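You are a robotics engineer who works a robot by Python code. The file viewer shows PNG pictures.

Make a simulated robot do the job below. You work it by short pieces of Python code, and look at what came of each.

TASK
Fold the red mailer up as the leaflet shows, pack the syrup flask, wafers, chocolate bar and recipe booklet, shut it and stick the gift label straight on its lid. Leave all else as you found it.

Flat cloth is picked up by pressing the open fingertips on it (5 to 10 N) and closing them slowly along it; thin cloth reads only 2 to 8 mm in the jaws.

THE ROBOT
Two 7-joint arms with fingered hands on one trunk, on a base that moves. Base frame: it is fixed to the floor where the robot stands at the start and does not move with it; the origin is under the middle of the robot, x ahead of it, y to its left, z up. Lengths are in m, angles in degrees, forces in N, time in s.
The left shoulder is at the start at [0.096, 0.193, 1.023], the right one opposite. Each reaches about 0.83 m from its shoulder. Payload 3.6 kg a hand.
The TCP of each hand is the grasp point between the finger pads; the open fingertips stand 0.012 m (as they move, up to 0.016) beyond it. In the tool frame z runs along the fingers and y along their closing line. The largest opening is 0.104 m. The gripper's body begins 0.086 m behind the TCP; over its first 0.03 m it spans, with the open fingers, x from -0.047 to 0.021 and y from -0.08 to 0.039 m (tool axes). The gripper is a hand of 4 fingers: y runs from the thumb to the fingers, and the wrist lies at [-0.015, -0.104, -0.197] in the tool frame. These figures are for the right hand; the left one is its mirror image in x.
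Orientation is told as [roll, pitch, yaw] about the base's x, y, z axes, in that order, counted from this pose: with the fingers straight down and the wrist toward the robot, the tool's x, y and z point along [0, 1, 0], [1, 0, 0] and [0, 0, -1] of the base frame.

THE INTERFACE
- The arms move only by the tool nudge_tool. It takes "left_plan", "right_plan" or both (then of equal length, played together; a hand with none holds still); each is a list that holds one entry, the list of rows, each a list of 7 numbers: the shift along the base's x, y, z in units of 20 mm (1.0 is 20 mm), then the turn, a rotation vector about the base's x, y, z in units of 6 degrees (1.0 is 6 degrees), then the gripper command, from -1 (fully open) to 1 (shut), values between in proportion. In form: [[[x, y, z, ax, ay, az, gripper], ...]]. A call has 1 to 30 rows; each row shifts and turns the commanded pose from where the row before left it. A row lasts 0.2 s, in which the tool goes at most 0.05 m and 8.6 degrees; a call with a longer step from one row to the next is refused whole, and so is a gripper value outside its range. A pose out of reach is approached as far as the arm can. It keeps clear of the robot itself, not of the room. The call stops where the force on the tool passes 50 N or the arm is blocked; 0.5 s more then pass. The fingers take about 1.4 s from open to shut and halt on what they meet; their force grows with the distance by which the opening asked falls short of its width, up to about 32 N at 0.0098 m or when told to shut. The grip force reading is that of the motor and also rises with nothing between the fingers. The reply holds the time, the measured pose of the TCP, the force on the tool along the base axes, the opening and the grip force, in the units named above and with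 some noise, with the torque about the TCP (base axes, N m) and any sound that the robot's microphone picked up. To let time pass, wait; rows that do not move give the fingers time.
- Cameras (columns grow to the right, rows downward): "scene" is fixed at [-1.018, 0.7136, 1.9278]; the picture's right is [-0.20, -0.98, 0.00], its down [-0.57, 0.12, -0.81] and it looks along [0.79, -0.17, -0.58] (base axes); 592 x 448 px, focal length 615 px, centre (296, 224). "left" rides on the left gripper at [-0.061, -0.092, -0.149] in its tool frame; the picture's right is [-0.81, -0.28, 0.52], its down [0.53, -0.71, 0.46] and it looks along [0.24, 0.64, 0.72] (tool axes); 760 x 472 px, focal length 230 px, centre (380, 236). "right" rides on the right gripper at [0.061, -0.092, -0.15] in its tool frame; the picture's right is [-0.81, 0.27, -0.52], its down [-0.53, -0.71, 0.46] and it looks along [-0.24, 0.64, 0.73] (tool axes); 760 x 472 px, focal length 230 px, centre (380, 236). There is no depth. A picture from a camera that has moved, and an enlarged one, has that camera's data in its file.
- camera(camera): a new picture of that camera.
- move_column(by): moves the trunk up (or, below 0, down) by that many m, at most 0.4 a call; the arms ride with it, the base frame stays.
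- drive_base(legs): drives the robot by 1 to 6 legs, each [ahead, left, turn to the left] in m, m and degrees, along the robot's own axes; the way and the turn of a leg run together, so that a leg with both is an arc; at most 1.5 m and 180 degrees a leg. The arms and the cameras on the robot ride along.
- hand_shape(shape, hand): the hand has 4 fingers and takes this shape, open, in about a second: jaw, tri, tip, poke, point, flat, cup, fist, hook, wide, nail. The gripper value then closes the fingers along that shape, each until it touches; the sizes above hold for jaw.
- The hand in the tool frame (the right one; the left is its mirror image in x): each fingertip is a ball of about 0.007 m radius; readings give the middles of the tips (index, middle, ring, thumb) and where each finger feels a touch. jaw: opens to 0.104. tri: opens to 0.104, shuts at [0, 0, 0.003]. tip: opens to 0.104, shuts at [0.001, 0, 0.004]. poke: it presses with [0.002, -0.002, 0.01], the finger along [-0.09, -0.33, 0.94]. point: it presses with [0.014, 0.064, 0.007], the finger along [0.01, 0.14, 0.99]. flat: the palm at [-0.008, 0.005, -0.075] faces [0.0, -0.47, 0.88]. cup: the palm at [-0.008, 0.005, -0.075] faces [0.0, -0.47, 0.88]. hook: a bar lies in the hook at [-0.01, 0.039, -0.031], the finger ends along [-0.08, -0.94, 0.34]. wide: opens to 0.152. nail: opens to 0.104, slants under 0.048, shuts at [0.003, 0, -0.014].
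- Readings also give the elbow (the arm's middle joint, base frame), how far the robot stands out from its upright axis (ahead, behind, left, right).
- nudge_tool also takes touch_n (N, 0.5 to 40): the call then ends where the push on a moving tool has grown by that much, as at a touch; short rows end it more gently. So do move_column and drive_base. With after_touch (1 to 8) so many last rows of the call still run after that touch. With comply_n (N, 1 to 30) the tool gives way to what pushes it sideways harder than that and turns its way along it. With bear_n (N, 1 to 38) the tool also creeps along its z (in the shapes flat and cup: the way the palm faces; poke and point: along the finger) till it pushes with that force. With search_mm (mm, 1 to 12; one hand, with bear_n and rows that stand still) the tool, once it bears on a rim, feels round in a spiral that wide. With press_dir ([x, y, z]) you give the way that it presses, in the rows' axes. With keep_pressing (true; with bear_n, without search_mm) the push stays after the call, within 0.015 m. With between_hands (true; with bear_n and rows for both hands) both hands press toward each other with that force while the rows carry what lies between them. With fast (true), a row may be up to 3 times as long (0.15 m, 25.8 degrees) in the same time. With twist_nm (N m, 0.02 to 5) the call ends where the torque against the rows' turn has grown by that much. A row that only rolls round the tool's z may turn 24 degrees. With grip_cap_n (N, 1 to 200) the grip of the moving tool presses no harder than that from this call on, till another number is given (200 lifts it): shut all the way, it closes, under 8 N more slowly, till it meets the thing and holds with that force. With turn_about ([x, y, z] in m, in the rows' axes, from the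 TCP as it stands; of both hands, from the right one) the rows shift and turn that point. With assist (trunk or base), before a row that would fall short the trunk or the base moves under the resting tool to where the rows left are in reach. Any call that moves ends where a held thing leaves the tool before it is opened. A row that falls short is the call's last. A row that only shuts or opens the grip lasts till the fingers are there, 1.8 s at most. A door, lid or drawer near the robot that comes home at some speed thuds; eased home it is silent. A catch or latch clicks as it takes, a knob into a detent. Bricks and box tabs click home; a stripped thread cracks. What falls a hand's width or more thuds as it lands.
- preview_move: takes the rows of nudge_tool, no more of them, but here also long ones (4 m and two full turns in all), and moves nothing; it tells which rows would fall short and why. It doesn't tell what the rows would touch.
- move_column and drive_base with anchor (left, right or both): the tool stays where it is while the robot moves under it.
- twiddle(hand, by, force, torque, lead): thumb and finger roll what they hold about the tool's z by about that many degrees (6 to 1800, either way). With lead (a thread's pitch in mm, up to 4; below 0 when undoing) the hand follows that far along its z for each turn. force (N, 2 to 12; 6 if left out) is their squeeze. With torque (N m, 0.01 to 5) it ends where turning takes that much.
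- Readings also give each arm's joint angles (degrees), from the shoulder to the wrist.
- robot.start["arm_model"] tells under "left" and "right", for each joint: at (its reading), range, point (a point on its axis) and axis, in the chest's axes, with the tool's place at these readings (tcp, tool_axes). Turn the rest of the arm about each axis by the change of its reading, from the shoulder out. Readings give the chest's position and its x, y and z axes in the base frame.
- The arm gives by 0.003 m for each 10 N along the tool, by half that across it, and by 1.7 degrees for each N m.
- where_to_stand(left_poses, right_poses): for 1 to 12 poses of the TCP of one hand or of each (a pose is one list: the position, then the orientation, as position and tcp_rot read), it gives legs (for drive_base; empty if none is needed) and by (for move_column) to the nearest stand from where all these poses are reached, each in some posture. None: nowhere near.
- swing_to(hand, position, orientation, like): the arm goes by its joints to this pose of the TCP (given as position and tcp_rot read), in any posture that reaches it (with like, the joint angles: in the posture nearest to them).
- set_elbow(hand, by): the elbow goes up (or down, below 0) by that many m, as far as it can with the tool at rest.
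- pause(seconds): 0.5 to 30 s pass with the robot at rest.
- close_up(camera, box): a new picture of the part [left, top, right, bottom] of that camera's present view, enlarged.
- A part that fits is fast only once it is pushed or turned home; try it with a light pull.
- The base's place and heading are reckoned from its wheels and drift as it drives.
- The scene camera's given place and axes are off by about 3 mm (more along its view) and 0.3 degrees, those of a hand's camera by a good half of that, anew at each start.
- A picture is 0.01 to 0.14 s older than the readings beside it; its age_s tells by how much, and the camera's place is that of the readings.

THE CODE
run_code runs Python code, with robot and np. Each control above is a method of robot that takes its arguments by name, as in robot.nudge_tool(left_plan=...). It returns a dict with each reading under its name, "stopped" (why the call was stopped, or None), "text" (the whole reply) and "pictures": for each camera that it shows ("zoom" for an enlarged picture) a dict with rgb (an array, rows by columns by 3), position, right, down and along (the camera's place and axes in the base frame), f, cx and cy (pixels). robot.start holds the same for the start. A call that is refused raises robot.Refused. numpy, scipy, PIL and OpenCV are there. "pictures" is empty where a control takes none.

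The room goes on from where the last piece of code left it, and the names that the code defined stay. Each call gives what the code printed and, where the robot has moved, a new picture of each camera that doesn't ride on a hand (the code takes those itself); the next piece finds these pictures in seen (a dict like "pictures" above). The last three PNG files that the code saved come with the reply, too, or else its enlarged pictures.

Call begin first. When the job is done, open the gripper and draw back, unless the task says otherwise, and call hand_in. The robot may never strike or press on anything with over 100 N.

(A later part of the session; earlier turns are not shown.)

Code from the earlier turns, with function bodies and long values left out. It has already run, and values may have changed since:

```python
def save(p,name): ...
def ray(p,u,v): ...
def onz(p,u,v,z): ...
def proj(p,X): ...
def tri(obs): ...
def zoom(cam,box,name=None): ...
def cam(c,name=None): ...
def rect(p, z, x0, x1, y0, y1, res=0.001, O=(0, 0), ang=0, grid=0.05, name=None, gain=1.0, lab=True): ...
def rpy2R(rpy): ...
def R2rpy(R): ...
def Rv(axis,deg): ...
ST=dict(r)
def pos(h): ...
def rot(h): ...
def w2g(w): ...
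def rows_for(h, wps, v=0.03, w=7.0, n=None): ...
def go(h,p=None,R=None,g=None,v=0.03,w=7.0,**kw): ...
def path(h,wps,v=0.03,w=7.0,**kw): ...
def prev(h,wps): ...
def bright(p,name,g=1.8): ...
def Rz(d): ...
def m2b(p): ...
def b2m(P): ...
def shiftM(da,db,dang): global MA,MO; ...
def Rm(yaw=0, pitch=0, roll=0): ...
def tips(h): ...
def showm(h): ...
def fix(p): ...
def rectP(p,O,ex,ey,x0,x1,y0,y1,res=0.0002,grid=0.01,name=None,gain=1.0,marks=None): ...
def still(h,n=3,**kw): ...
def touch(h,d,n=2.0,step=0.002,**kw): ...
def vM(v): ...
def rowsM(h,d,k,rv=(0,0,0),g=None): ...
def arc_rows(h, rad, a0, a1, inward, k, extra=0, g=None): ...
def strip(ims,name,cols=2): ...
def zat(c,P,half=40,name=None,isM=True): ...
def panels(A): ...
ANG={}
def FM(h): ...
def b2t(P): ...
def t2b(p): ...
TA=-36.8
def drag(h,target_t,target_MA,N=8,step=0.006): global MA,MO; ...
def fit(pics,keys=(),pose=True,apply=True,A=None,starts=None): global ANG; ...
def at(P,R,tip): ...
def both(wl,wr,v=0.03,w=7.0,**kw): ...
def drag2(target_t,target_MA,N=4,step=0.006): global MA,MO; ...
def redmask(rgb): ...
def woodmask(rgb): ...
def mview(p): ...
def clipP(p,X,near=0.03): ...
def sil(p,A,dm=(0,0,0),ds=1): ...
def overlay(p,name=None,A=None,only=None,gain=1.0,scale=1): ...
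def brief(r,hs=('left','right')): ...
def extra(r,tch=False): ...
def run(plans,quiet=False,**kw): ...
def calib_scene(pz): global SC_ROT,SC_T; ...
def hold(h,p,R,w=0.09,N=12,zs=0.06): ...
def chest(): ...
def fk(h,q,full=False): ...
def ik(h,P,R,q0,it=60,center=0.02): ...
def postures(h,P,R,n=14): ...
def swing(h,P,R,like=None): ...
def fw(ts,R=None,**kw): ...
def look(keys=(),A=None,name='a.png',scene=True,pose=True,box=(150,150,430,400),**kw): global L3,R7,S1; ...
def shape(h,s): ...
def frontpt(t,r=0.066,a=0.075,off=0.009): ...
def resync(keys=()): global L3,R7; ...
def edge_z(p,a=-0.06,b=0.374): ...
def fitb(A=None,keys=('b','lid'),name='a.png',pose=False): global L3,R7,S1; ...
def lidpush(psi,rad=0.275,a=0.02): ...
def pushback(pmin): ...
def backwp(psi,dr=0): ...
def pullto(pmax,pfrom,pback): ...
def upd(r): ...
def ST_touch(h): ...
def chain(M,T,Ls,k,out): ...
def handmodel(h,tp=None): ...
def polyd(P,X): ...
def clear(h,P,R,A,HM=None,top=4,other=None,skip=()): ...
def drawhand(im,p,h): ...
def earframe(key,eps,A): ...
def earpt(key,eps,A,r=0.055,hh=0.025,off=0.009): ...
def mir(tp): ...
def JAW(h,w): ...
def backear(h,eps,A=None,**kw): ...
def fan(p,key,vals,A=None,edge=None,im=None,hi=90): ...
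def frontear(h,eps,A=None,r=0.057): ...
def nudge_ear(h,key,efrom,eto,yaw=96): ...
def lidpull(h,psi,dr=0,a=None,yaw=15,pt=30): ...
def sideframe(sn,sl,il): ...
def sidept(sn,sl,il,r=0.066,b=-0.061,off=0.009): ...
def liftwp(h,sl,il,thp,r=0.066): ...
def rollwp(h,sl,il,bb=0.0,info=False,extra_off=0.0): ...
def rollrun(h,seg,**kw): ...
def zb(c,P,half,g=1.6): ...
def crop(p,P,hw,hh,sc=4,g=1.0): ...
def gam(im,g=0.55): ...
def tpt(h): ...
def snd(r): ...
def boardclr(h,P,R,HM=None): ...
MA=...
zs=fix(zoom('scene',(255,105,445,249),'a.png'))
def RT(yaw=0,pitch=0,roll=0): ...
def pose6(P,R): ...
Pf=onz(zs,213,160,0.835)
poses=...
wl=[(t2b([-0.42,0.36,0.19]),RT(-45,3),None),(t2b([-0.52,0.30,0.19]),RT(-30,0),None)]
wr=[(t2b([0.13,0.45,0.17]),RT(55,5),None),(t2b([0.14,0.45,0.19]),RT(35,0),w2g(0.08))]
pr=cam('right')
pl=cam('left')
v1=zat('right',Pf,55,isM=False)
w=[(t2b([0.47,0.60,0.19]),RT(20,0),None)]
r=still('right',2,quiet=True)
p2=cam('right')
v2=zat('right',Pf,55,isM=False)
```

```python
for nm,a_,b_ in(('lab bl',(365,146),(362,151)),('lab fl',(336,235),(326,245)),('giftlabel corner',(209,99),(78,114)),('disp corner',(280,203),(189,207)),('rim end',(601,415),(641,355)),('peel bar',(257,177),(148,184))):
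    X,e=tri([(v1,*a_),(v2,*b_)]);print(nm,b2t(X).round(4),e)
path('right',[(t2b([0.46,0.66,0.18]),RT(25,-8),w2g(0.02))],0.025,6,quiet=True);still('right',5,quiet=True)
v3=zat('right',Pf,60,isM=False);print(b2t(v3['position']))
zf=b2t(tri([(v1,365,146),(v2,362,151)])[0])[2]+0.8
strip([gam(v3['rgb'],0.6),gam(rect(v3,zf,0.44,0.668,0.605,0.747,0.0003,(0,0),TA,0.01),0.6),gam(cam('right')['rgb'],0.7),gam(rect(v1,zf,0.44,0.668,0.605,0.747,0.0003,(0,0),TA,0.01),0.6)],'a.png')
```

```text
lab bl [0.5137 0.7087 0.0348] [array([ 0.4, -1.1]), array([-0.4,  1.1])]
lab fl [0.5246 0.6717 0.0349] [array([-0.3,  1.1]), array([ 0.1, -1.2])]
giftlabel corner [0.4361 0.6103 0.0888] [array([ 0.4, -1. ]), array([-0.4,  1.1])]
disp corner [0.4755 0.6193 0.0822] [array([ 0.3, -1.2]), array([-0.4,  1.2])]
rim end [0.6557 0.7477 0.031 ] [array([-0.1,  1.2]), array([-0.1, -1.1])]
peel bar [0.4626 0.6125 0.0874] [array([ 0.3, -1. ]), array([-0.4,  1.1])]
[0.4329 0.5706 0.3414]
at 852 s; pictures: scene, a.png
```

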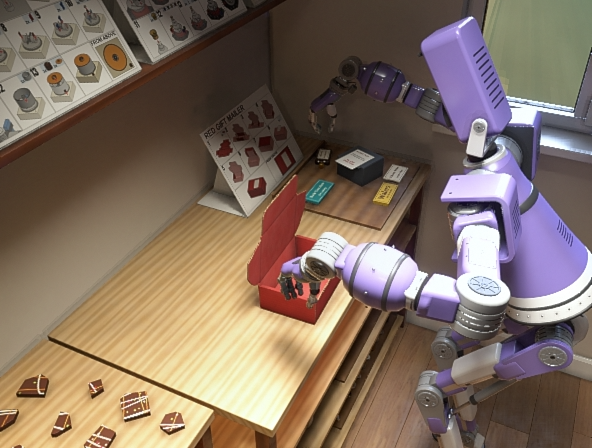

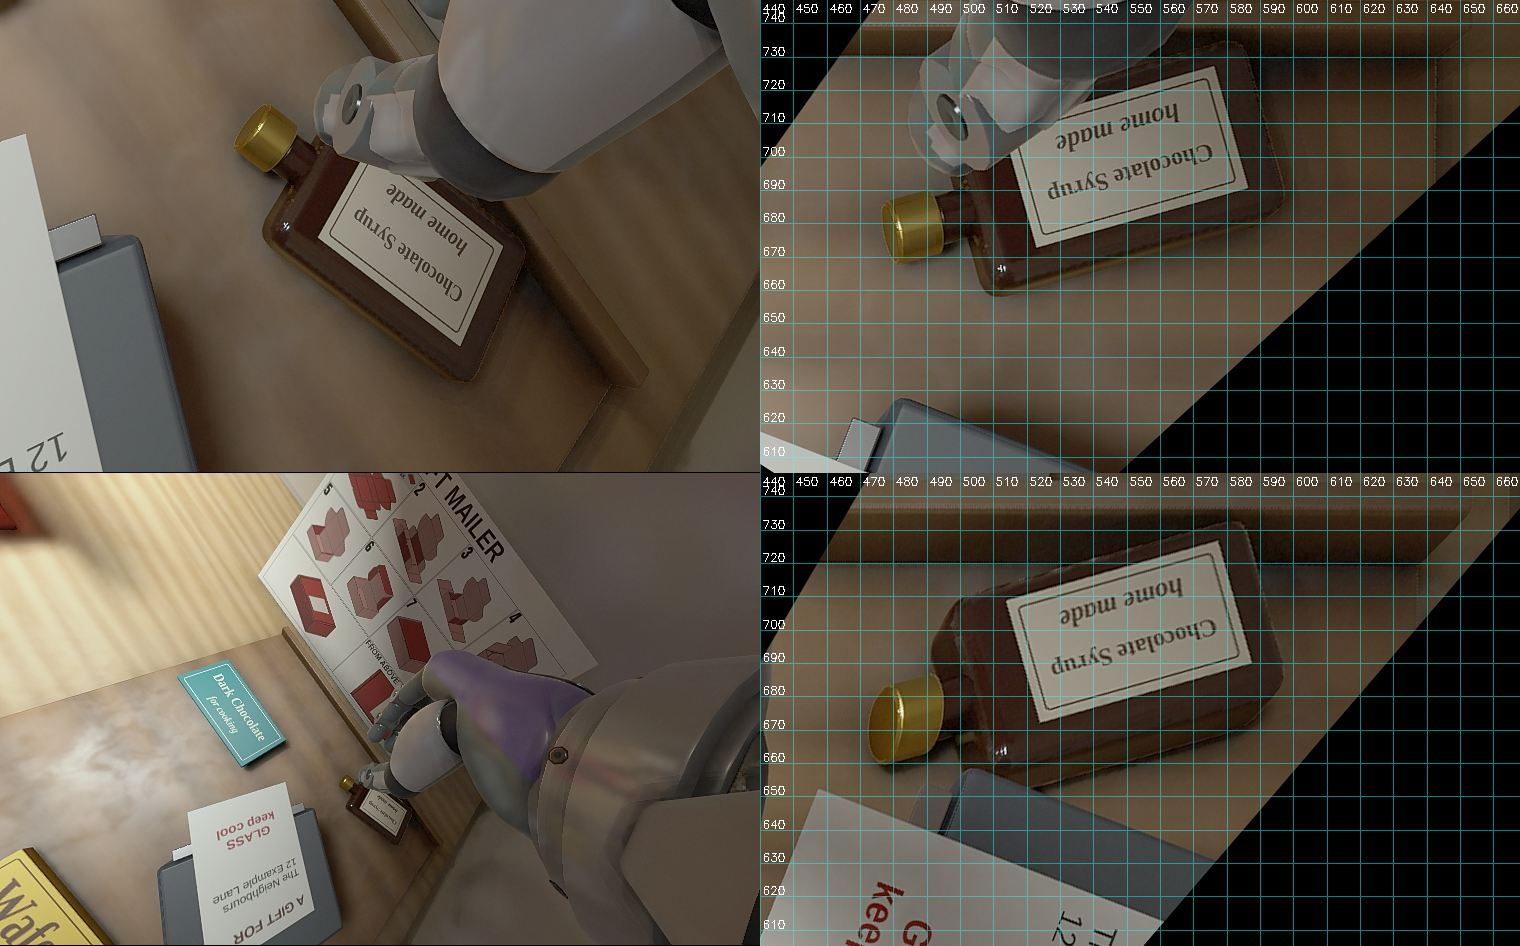

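```python
shape('right','poke');ix=np.array(ST['right_fingertips'][0])
fa=15.7;fc=np.array([0.549,0.700,0]);ex=np.array([np.cos(np.radians(fa)),np.sin(np.radians(fa)),0]);ey=np.array([-ex[1],ex[0],0])
R=RT(12,16,0)
def atT(P,R,tip): return t2b(P)-R@np.asarray(tip,float)
p0=fc-0.007*ex+0.0343*ey
wps=[(atT(p0+[0,0,0.10],R,ix),R,None),(atT(p0+[0,0,0.052],R,ix),R,None)]
r=prev('right',wps+[(atT(p0+[0,0,0.028],R,ix),R,None)])
path('right',wps,0.02,5,quiet=True);r=still('right',2,quiet=True);print(r['stands out'],b2t(pos('right')+rot('right')@np.array(ST['right_fingertips'][0])),p0)
v4=zat('right',t2b(fc+[0,0.02,0.035]),70,isM=False)
strip([gam(v4['rgb'],0.6),gam(rect(v4,zf,0.44,0.668,0.605,0.747,0.0003,(0,0),TA,0.01),0.6),fix(zoom('scene',(290,120,370,180)))],'a.png')
```

```text
every row is in reach
right fingertips at the last pose, as now bent (base frame): [[0.863, 0.267, 0.828], [0.867, 0.246, 0.875], [0.879, 0.235, 0.882], [0.854, 0.255, 0.87]]
[0.758, 0.266, 0.586, 0.553] [0.5314 0.7315 0.0507] [0.533  0.7311 0.    ]
at 857 s; pictures: scene, a.png
```

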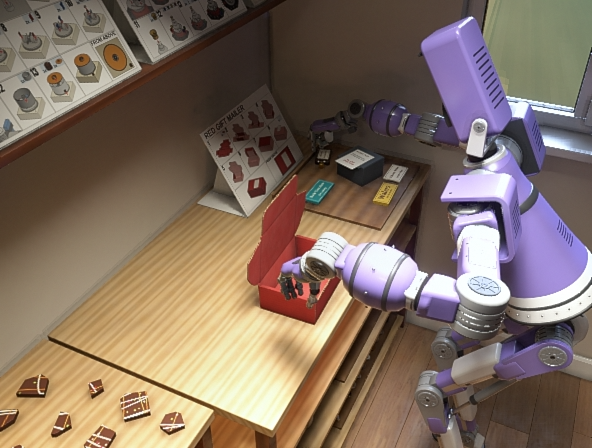

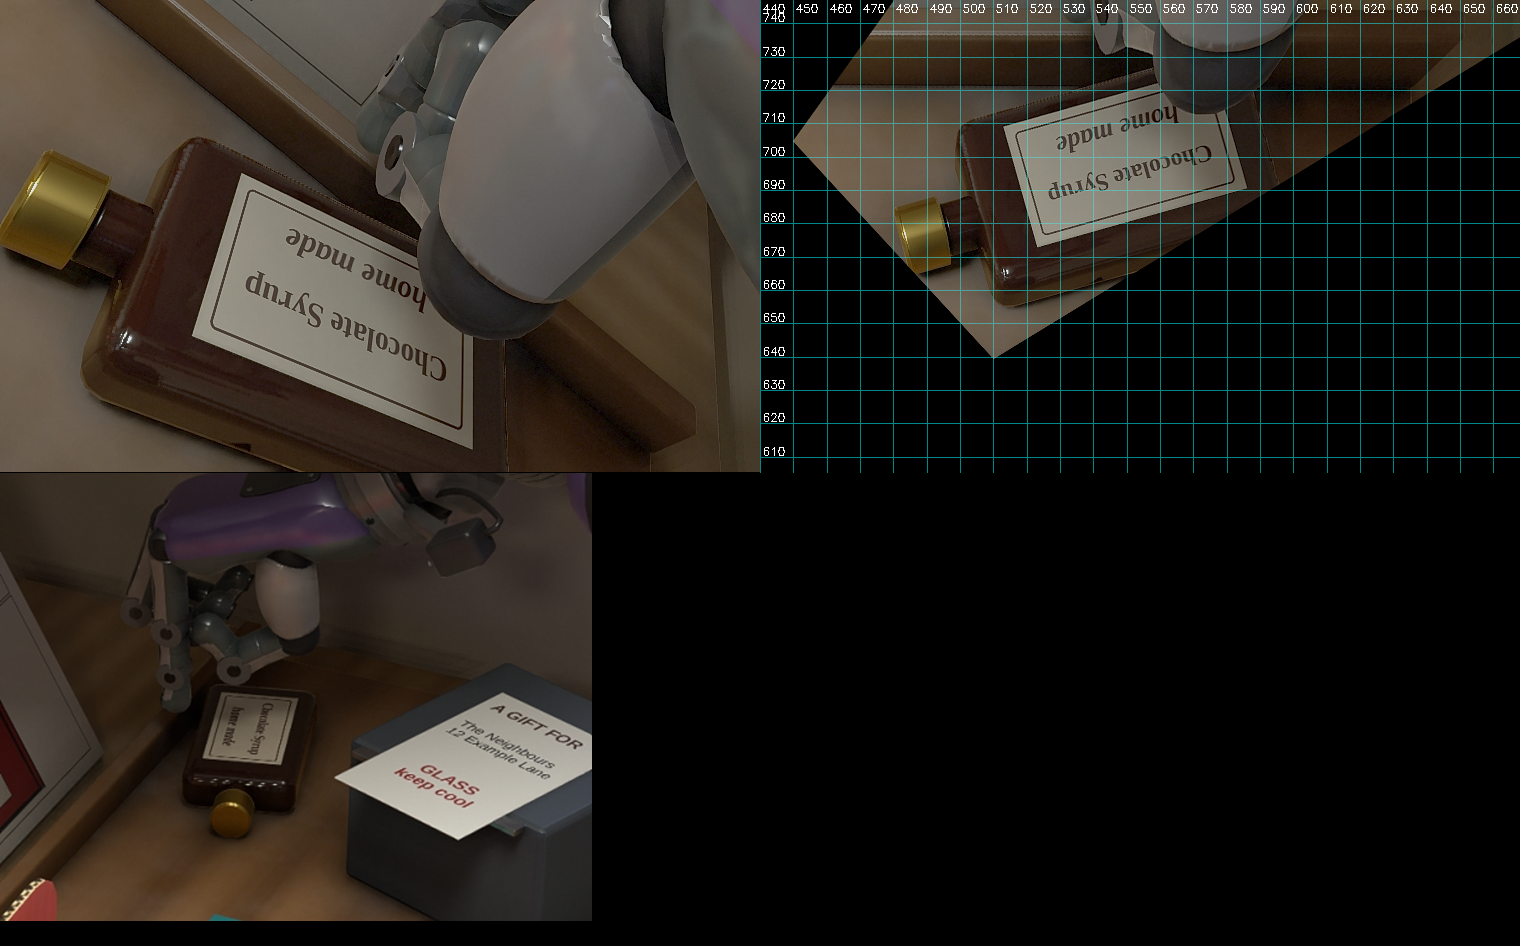

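```python
p0=fc-0.008*ex+0.0335*ey
go('right',atT(p0+[0,0,0.044],R,ix),R,v=0.005,quiet=True)
r=touch('right',[0,0,-0.016],2.5,step=0.001);print(b2t(pos('right')+rot('right')@np.array(ST['right_fingertips'][0])),[None if t is None else b2t(pos('right')+rot('right')@np.array(t)) for t in ST_touch('right')])
d=t2b(-0.028*ey)-t2b([0,0,0])
r=touch('right',d,6,step=0.002);print(b2t(pos('right')+rot('right')@np.array(ST['right_fingertips'][0])))
v4=zat('right',t2b(fc+[0,-0.02,0.035]),90,isM=False)
strip([gam(v4['rgb'],0.6),gam(rect(v4,zf,0.44,0.668,0.605,0.747,0.0003,(0,0),TA,0.01),0.6),fix(zoom('scene',(290,120,370,180)))],'a.png')
```

```text
t=861.3 stopped=None
 right M=[0.6431 0.2379 0.0331] rpy=[0.3, -16.3, 65.2] FM=[-0.3  0.2 -0.6] w=0.0 gf=0.0
[0.532  0.7325 0.0305] []
t=864.6 stopped=None
 right M=[0.6511 0.2101 0.0327] rpy=[0.3, -16.2, 65.2] FM=[ 0.3  0.3 -0.4] w=0.0 gf=0.0
[0.5425 0.7036 0.0298]
at 865 s; pictures: scene, a.png
```

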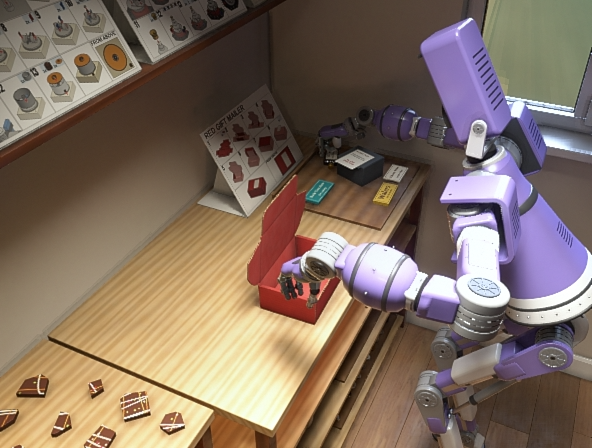

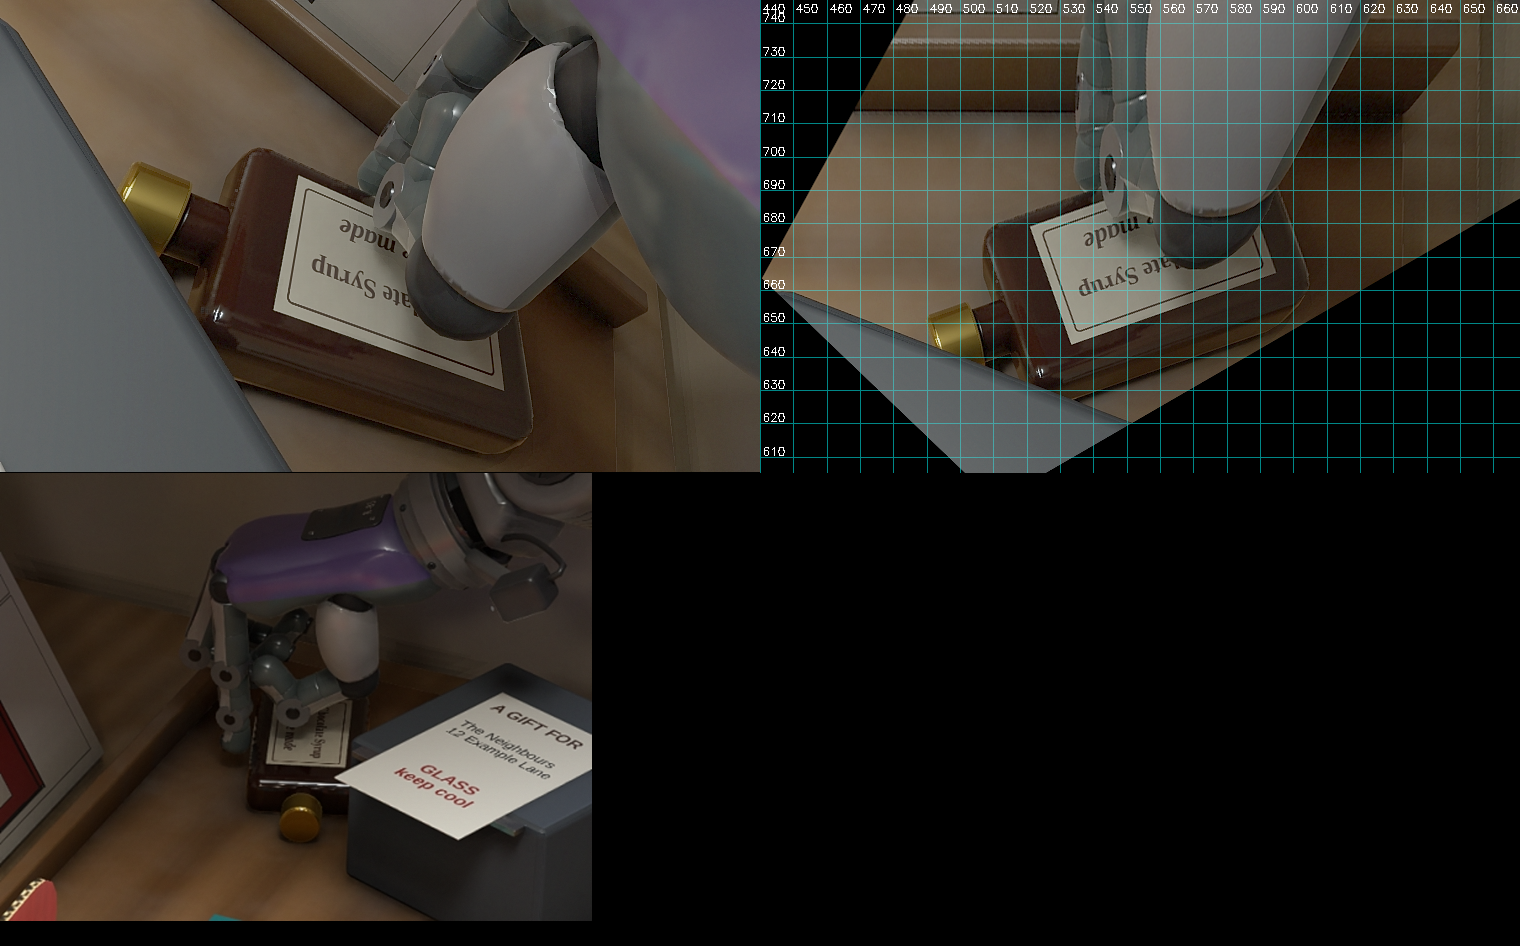

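```python
run({'right':[[*map(float,(t2b(0.004*ey+[0,0,0.004])-t2b([0,0,0]))/0.02),0,0,0,-1]]+rowsM('right',[0,0,0.075],4)},quiet=True)
shape('right','jaw')
fa=19.3;ex=np.array([np.cos(np.radians(fa)),np.sin(np.radians(fa)),0]);ey=np.array([-ex[1],ex[0],0]);fc=np.array([0.557,0.6718,0])
R=RT(fa,0,0);pg=fc-0.005*ex
wps=[(t2b(pg+[0,0,0.10]),R,w2g(0.068)),(t2b(pg+[0,0,0.06]),R,None)]
r=prev('right',wps+[(t2b(pg+[0,0,0.023]),R,None)])
path('right',wps,0.02,5,quiet=True);r=still('right',3,quiet=True);print(r['stands out'],b2t(pos('right')),pg)
v4=zat('right',t2b(fc+[0,0,0.035]),80,isM=False)
strip([gam(v4['rgb'],0.6),gam(rect(v4,zf,0.44,0.668,0.605,0.747,0.0003,(0,0),TA,0.01),0.6),fix(zoom('scene',(290,120,370,180)))],'a.png')
```

```text
every row is in reach
right fingertips at the last pose, as now bent (base frame): [[0.855, 0.261, 0.82], [0.872, 0.258, 0.819], [0.889, 0.254, 0.823], [0.825, 0.148, 0.822]]
[0.733, 0.267, 0.586, 0.569] [0.5521 0.6701 0.0594] [0.5523 0.6701 0.    ]
at 870 s; pictures: scene, a.png
```

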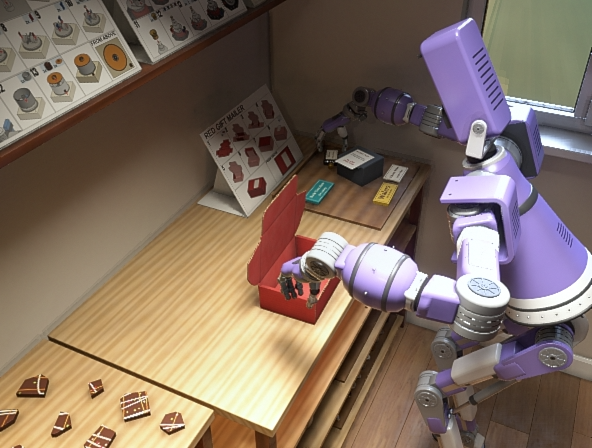

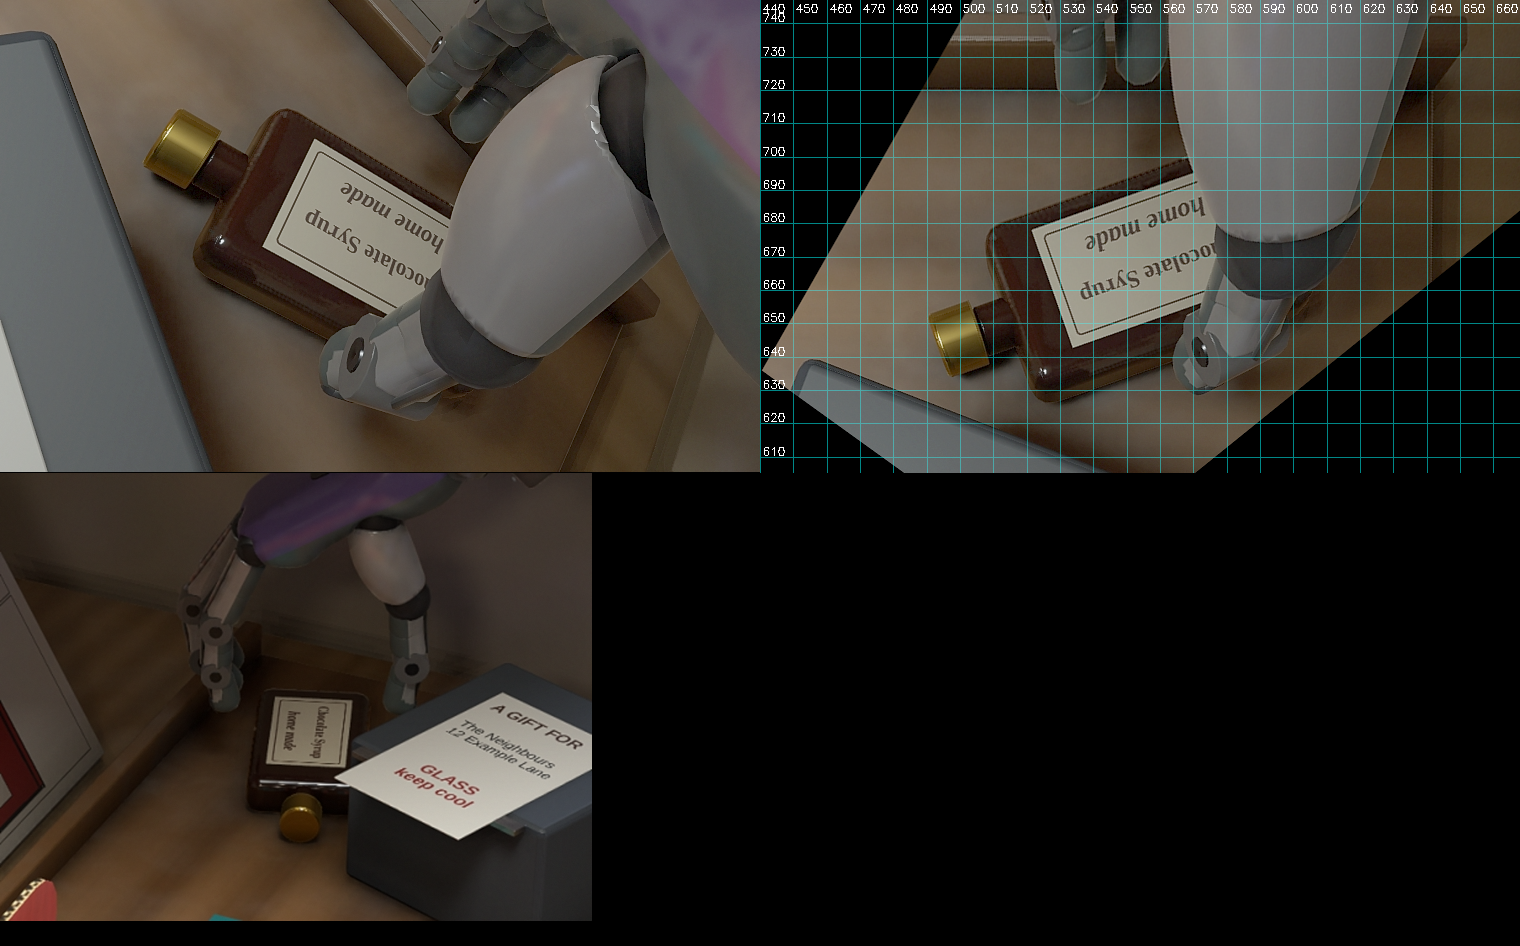

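```python
r=touch('right',[0,0,-0.0365],3,step=0.003);print(b2t(pos('right')))
r=run({'right':rowsM('right',[0,0,0],8,g=w2g(0.036))},grip_cap_n=16)
r=run({'right':rowsM('right',[0,0,0.03],6)+rowsM('right',[0,0,0],4)});print(r['stands out'],r['right_wrist_force'])
v4=zat('right',pos('right'),90,isM=False)
strip([gam(v4['rgb'],0.6),fix(zoom('scene',(290,120,370,180)))],'a.png')
```

```text
t=872.8 stopped=None
 right M=[0.6583 0.1742 0.0242] rpy=[0.0, 0.2, 72.6] FM=[-0.4  0.4  0.7] w=0.0687 gf=0.1
 right_touch: [-, [-0.0069, 0.041, 0.0118], -, -]
[0.5525 0.6681 0.0242]
t=875.1 stopped=None
 right M=[0.6585 0.1746 0.024 ] rpy=[-0.1, 0.1, 72.5] FM=[1.  0.3 1.9] w=0.0493 gf=15.8
 right_touch: [[0.0065, 0.028, 0.0044], [-0.0111, 0.0271, 0.0033], [-0.0268, 0.025, 0.0003], [0.0014, -0.0291, 0.0032]]
t=877.2 stopped=None
 right M=[0.6593 0.1769 0.0539] rpy=[-0.1, 0.2, 72.5] FM=[ 0.6 -0.3 -2.3] w=0.0491 gf=15.7
 right_touch: [[0.0065, 0.0271, 0.0038], [-0.0109, 0.0265, 0.0045], [-0.0266, 0.0273, 0.0008], [0.0006, -0.0286, 0.0029]]
[0.73, 0.267, 0.586, 0.569] [0.3, -0.6, -2.3]
at 877 s; pictures: scene, a.png
```

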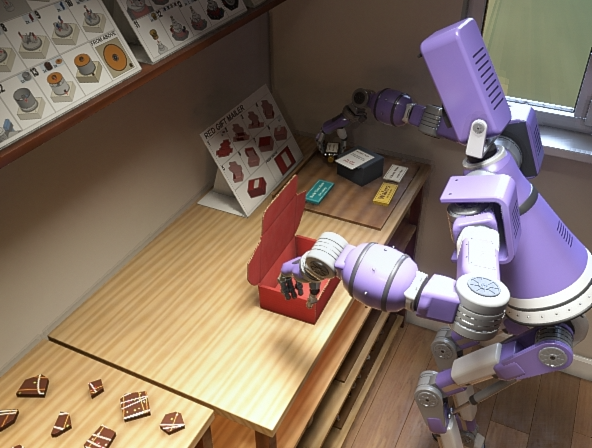

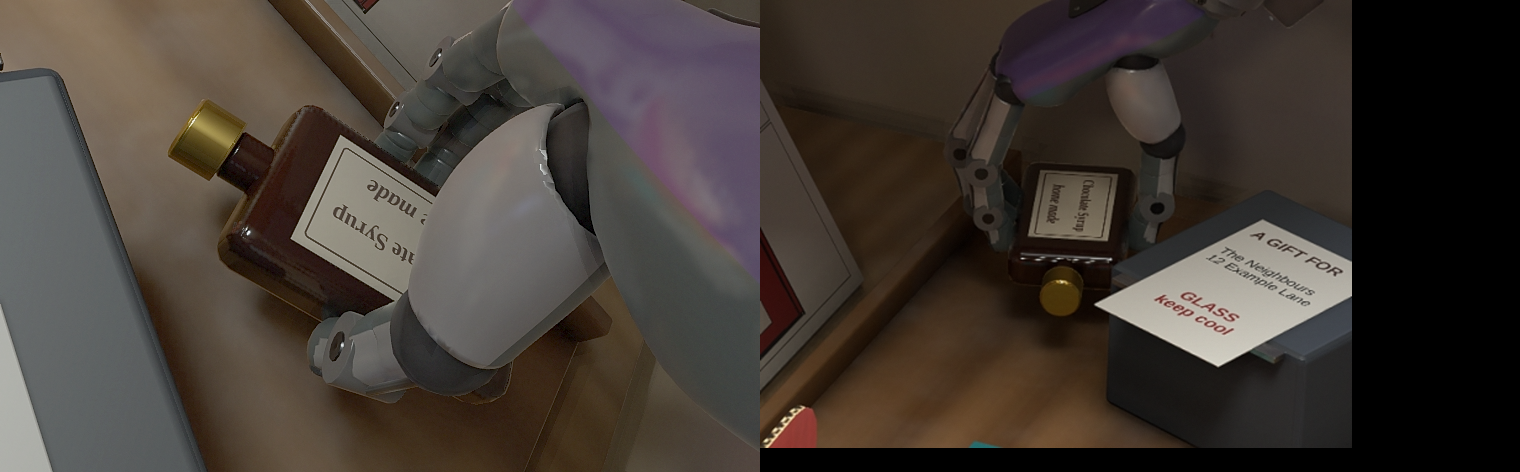

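```python
for w in [(t2b([0.545,0.675,0.11]),RT(19.3),None),(t2b([0.50,0.675,0.16]),RT(19.3),None),(t2b([0.33,0.61,0.16]),RT(30),None),(t2b([0.16,0.49,0.16]),RT(60),None)]:
    r=path('right',[w],0.02,5,quiet=True);print(r['stands out'],r['right_grip_width'])
still('right',2,quiet=True)
look(keys=('b','lid'))
```

```text
[0.733, 0.267, 0.586, 0.561] 0.0491
[0.736, 0.267, 0.586, 0.519] 0.0491
[0.674, 0.266, 0.586, 0.505] 0.0491
[0.55, 0.266, 0.586, 0.467] 0.0489
fit [ 0.0023 -0.0006 -0.0784] {'b': np.float64(86.6), 'lid': np.float64(9.2)} -0.844
T [-0.0985  0.4755 -0.    ] 1.5
at 885 s; pictures: scene, a.png
```

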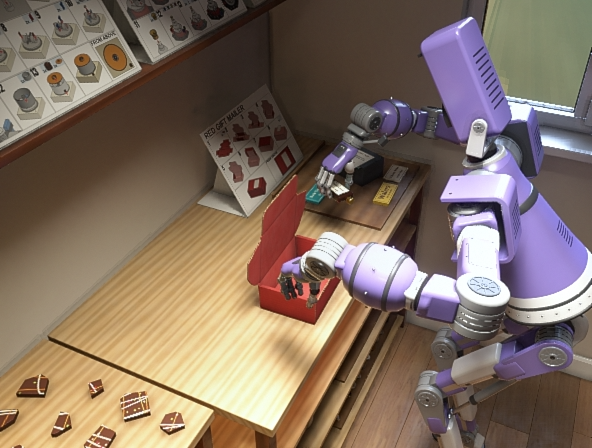

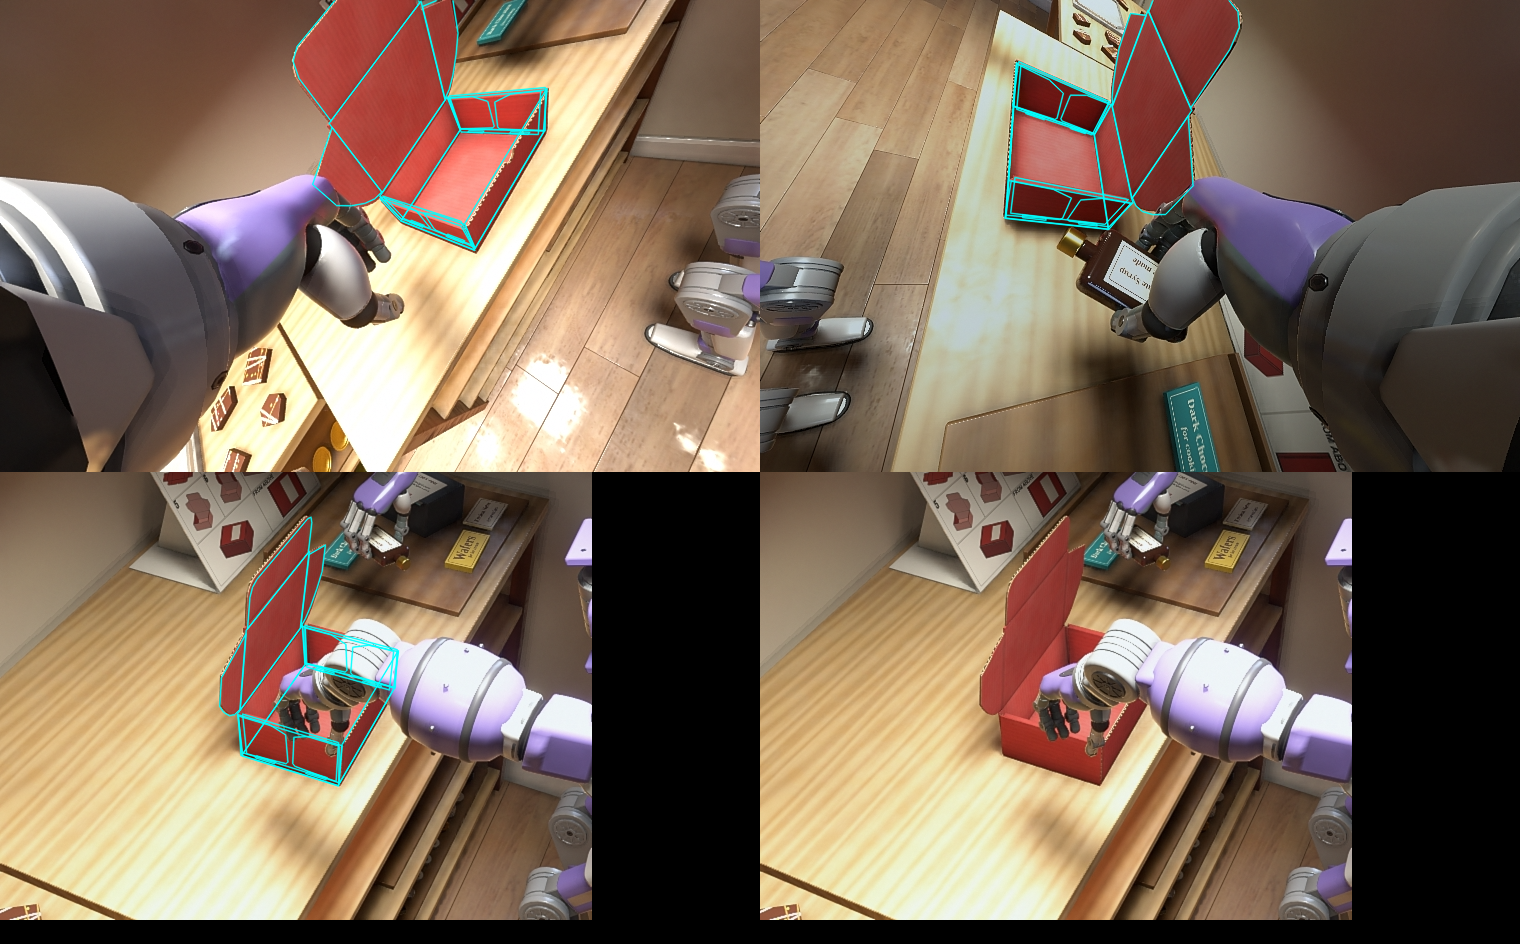

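```python
shiftM(-0.002,0,0)
oL=('left',pos('left'),rot('left'),None)
for yaw,rl in((90,0),(84,0),(84,-3),(80,0)):
    R=Rm(yaw,0,rl)
    for p in([0.12,-0.015,0.125],[-0.044,-0.01,0.125],[-0.044,0.008,0.10],[-0.044,0.008,0.06],[-0.044,0.008,0.019]):
        print(yaw,rl,p,clear('right',m2b(p),R,ANG,other=oL,top=3))
R=Rm(84,0,0)
wps=[(m2b([0.12,-0.02,0.125]),Rm(75),None),(m2b([-0.044,-0.012,0.125]),R,None),(m2b([-0.044,0.006,0.10]),R,None),(m2b([-0.044,0.008,0.03]),R,None)]
r=prev('right',wps)
```

```text
90 0 [0.12, -0.015, 0.125] [(36, 'dr', 'palm'), (36, 'lid', 'palm'), (37, 'tuck', 'palm')]
90 0 [-0.044, -0.01, 0.125] [(9, 'tuck', 'wrist'), (29, 'lid', 'palm'), (43, 'dl', 'palm')]
90 0 [-0.044, 0.008, 0.1] [(-13, 'tuck', 'wrist'), (9, 'lid', 'wrist'), (30, 'dl', 'palm')]
90 0 [-0.044, 0.008, 0.06] [(-9, 'tuck', 'wrist'), (0, 'lid', 'wrist'), (17, 'il', 'mid1')]
90 0 [-0.044, 0.008, 0.019] [(-5, 'lid', 'wrist'), (-5, 'tuck', 'wrist'), (5, 'base', 'idx2')]
84 0 [0.12, -0.015, 0.125] [(35, 'dr', 'palm'), (35, 'lid', 'palm'), (36, 'tuck', 'palm')]
84 0 [-0.044, -0.01, 0.125] [(18, 'tuck', 'wrist'), (30, 'lid', 'palm'), (42, 'dl', 'palm')]
84 0 [-0.044, 0.008, 0.1] [(-3, 'tuck', 'wrist'), (14, 'lid', 'palm'), (30, 'dl', 'palm')]
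84 0 [-0.044, 0.008, 0.06] [(1, 'tuck', 'wrist'), (9, 'lid', 'wrist'), (18, 'il', 'mid1')]
84 0 [-0.044, 0.008, 0.019] [(5, 'base', 'idx2'), (6, 'lid', 'wrist'), (6, 'tuck', 'wrist')]
84 -3 [0.12, -0.015, 0.125] [(38, 'ir', 'idx2'), (40, 'dr', 'palm'), (40, 'lid', 'palm')]
84 -3 [-0.044, -0.01, 0.125] [(28, 'tuck', 'wrist'), (35, 'lid', 'palm'), (45, 'dl', 'palm')]
84 -3 [-0.044, 0.008, 0.1] [(8, 'tuck', 'wrist'), (19, 'lid', 'palm'), (32, 'dl', 'ring0')]
84 -3 [-0.044, 0.008, 0.06] [(12, 'tuck', 'wrist'), (18, 'il', 'mid1'), (18, 'lid', 'wrist')]
84 -3 [-0.044, 0.008, 0.019] [(5, 'base', 'idx2'), (7, 'table', 'idx2'), (16, 'il', 'mid0')]
80 0 [0.12, -0.015, 0.125] [(34, 'dr', 'palm'), (34, 'lid', 'palm'), (35, 'tuck', 'palm')]
80 0 [-0.044, -0.01, 0.125] [(24, 'tuck', 'wrist'), (29, 'lid', 'palm'), (42, 'dl', 'palm')]
80 0 [-0.044, 0.008, 0.1] [(5, 'tuck', 'wrist'), (13, 'lid', 'palm'), (30, 'dl', 'ring0')]
80 0 [-0.044, 0.008, 0.06] [(9, 'tuck', 'wrist'), (15, 'lid', 'wrist'), (20, 'il', 'mid1')]
80 0 [-0.044, 0.008, 0.019] [(5, 'base', 'idx2'), (8, 'table', 'idx2'), (13, 'lid', 'wrist')]
every row is in reach
right fingertips at the last pose, as now bent (base frame): [[0.146, 0.488, 0.826], [0.156, 0.502, 0.826], [0.167, 0.514, 0.83], [0.198, 0.449, 0.827]]
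at 885 s; pictures: scene
```

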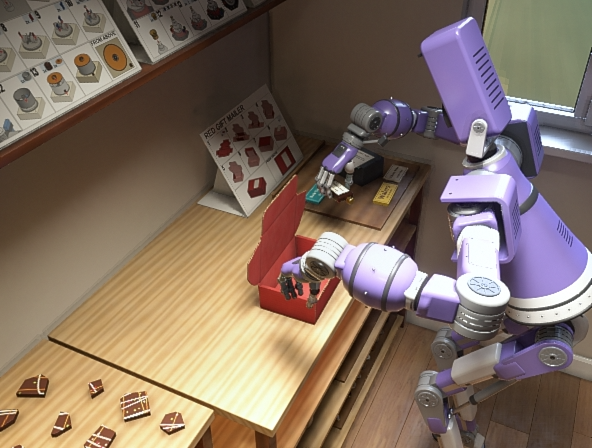

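```python
def inbox(a,b,zfin,yaw=85):
    return [(m2b([0.12,-0.02,0.13]),Rm(75,0,-3),None),(m2b([a,-0.012,0.13]),Rm(yaw,0,-6),None),(m2b([a,b,0.105]),Rm(yaw,0,-6),None),(m2b([a,b,max(0.06,zfin+0.025)]),Rm(yaw,0,-5),None),(m2b([a,b,zfin+0.010]),Rm(yaw,0,-1.5),None)]
wps=inbox(-0.047,0.008,0.019)
for w_ in wps: print(clear('right',w_[0],w_[1],ANG,other=oL,top=3))
path('right',wps[:3],0.02,5,quiet=True);still('right',2,quiet=True)
i1=overlay(cam('right'));i2=overlay(zat('left',[-0.03,0,0.08],110))
r=path('right',wps[3:],0.008,3,touch_n=3)
r=touch('right',[0,0,-0.016],1.8,step=0.001)
strip([i1,i2,overlay(cam('right')),overlay(zat('left',[-0.03,0,0.08],110))],'a.png')
```

```text
[(40, 'lid', 'palm'), (41, 'dr', 'palm'), (41, 'tuck', 'palm')]
[(38, 'tuck', 'wrist'), (41, 'lid', 'palm'), (48, 'dl', 'palm')]
[(16, 'tuck', 'wrist'), (23, 'lid', 'palm'), (31, 'il', 'idx2')]
[(15, 'il', 'mid1'), (17, 'tuck', 'wrist'), (18, 'ebl', 'mid1')]
[(8, 'lid', 'wrist'), (8, 'tuck', 'wrist'), (13, 'il', 'mid0')]
t=893.5 stopped=None
 right M=[-0.0453  0.0075  0.0282] rpy=[-1.7, 0.3, 139.9] FM=[-0.6 -0.  -1.1] w=0.0485 gf=16.0
 right_touch: [[0.0066, 0.0265, 0.0042], [-0.0113, 0.0273, 0.0044], [-0.0271, 0.0261, -0.0002], [-0.0001, -0.0288, 0.0028]]
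t=896.5 stopped=stopped in row 13 (right hand): the force on the tool changed by as much as was asked; the commanded pose now lies on the row's line, as far along as the tool got
 right M=[-0.0455  0.0076  0.0193] rpy=[-1.6, 0.3, 139.9] FM=[-0.1  0.7 -1. ] w=0.0484 gf=15.8
 right_touch: [[0.0051, 0.0281, 0.0034], [-0.0114, 0.0266, 0.0045], [-0.0271, 0.0256, 0.0002], [-0.0001, -0.0298, 0.0032]] | stopped in row 13 (right hand): the force on the tool changed by as much as was asked; the commanded pose now lies on the row's line, as far along as the tool got
at 896 s; pictures: scene, a.png
```

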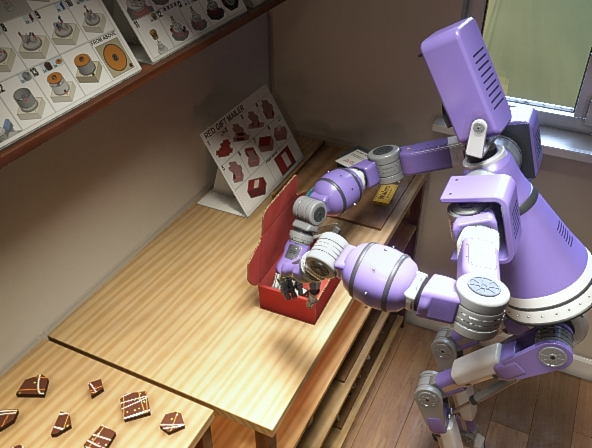

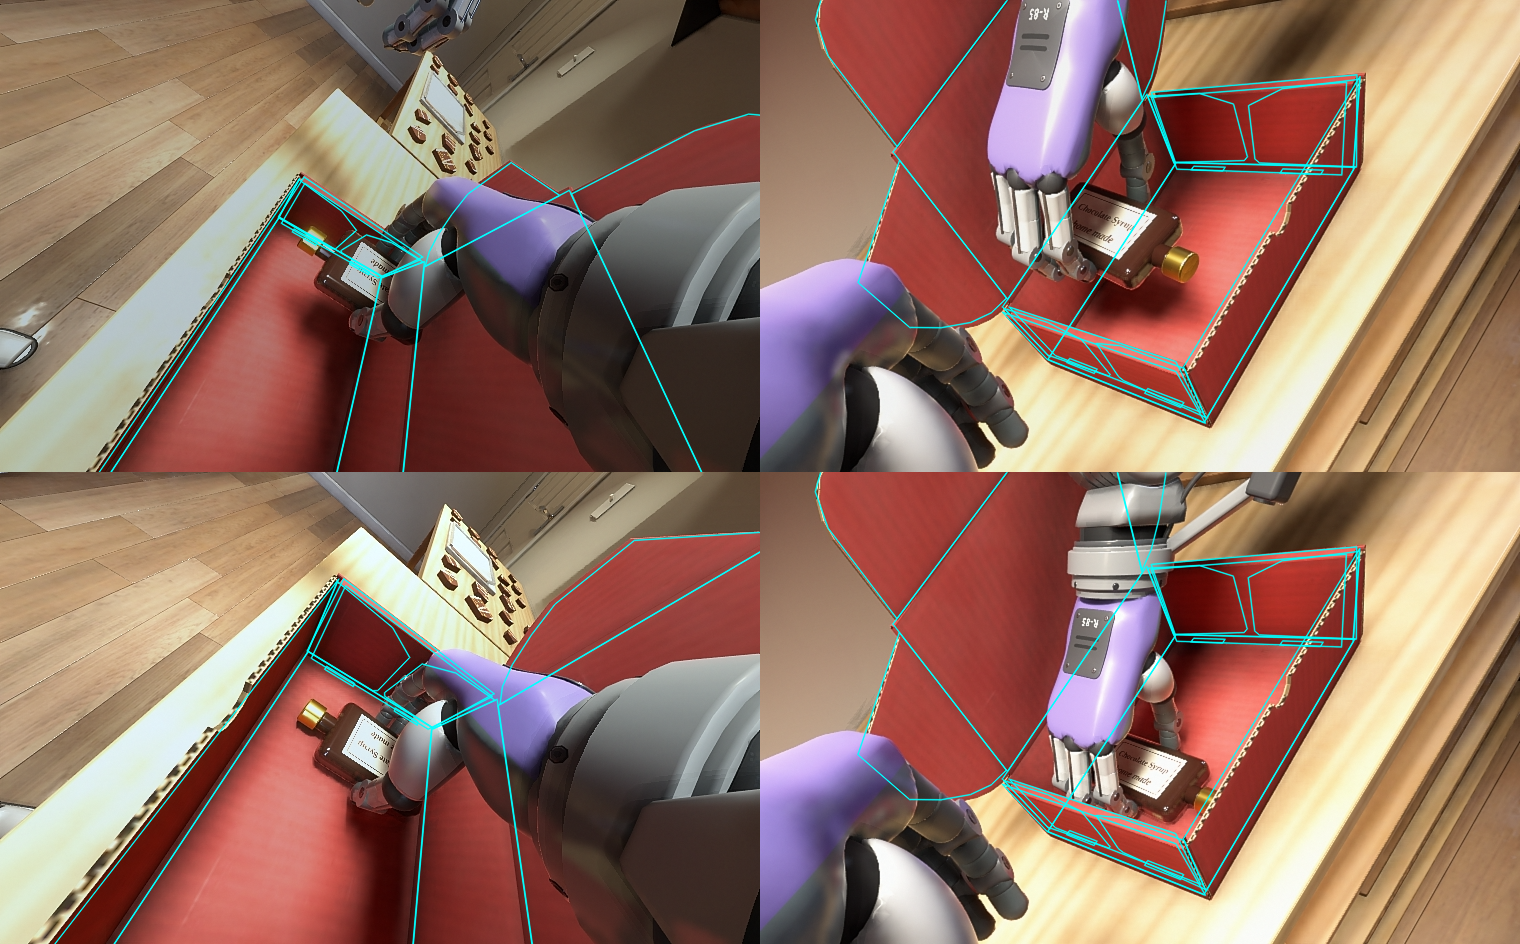

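```python
run({'right':rowsM('right',[0,0.002,-0.001],2)},quiet=True)
r=run({'right':rowsM('right',[0,0,0],5,g=w2g(0.063))});print(snd(r))
def outbox():
    p=b2m(pos('right'))
    return [(m2b([p[0],p[1]-0.002,max(0.06,p[2]+0.02)]),Rm(85,0,-4),None),(m2b([p[0],-0.005,0.115]),Rm(85,0,-6),None),(m2b([max(p[0],0.0)+0.04,-0.03,0.14]),Rm(80,0,-4),None)]
path('right',outbox(),0.015,4,quiet=True);still('right',2,quiet=True)
i1=overlay(cam('right'))
for w in [(t2b([0.16,0.44,0.15]),RT(55),None),(t2b([0.30,0.44,0.15]),RT(30),None)]:
    r=path('right',[w],0.025,6,quiet=True);print(r['stands out'],r['right_joint angles'])
still('right',2,quiet=True)
p1=cam('right');g1=zat('right',t2b([0.47,0.415,0.02]),110,isM=False)
strip([i1,p1,g1,rect(g1,0.822,0.32,0.662,0.33,0.542,0.00045,(0,0),TA,0.02)],'a.png')
for P in(t2b([0.43,0.41,0.018]),t2b([0.56,0.42,0.018]),t2b([0.43,0.41,0.12])): postures('right',P,RT(0),1)
```

```text
t=899.2 stopped=None
 right M=[-0.0472  0.009   0.019 ] rpy=[-1.7, 0.3, 139.9] FM=[-0.1 -0.3  0.3] w=0.0635 gf=0.0
[]
[0.505, 0.267, 0.586, 0.489] [113.7, 52.7, -81.2, 128.3, 74.5, -61.0, 24.4]
[0.509, 0.266, 0.586, 0.557] [110.2, 77.2, -78.3, 134.8, 70.7, -60.9, 33.0]
from now [ 81.  92. -81. 132.  33. -46.  66.] 0.0 12 elbow [ 0.7  -0.39  0.34]
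from now [ 82. 100. -82. 112.  63. -26.  31.] 0.0 32 elbow [ 0.7  -0.43  0.36]
from now [ 95.  98. -73. 138.  58. -56.  52.] 0.0 6 elbow [ 0.7  -0.42  0.36]
at 907 s; pictures: scene, a.png
```

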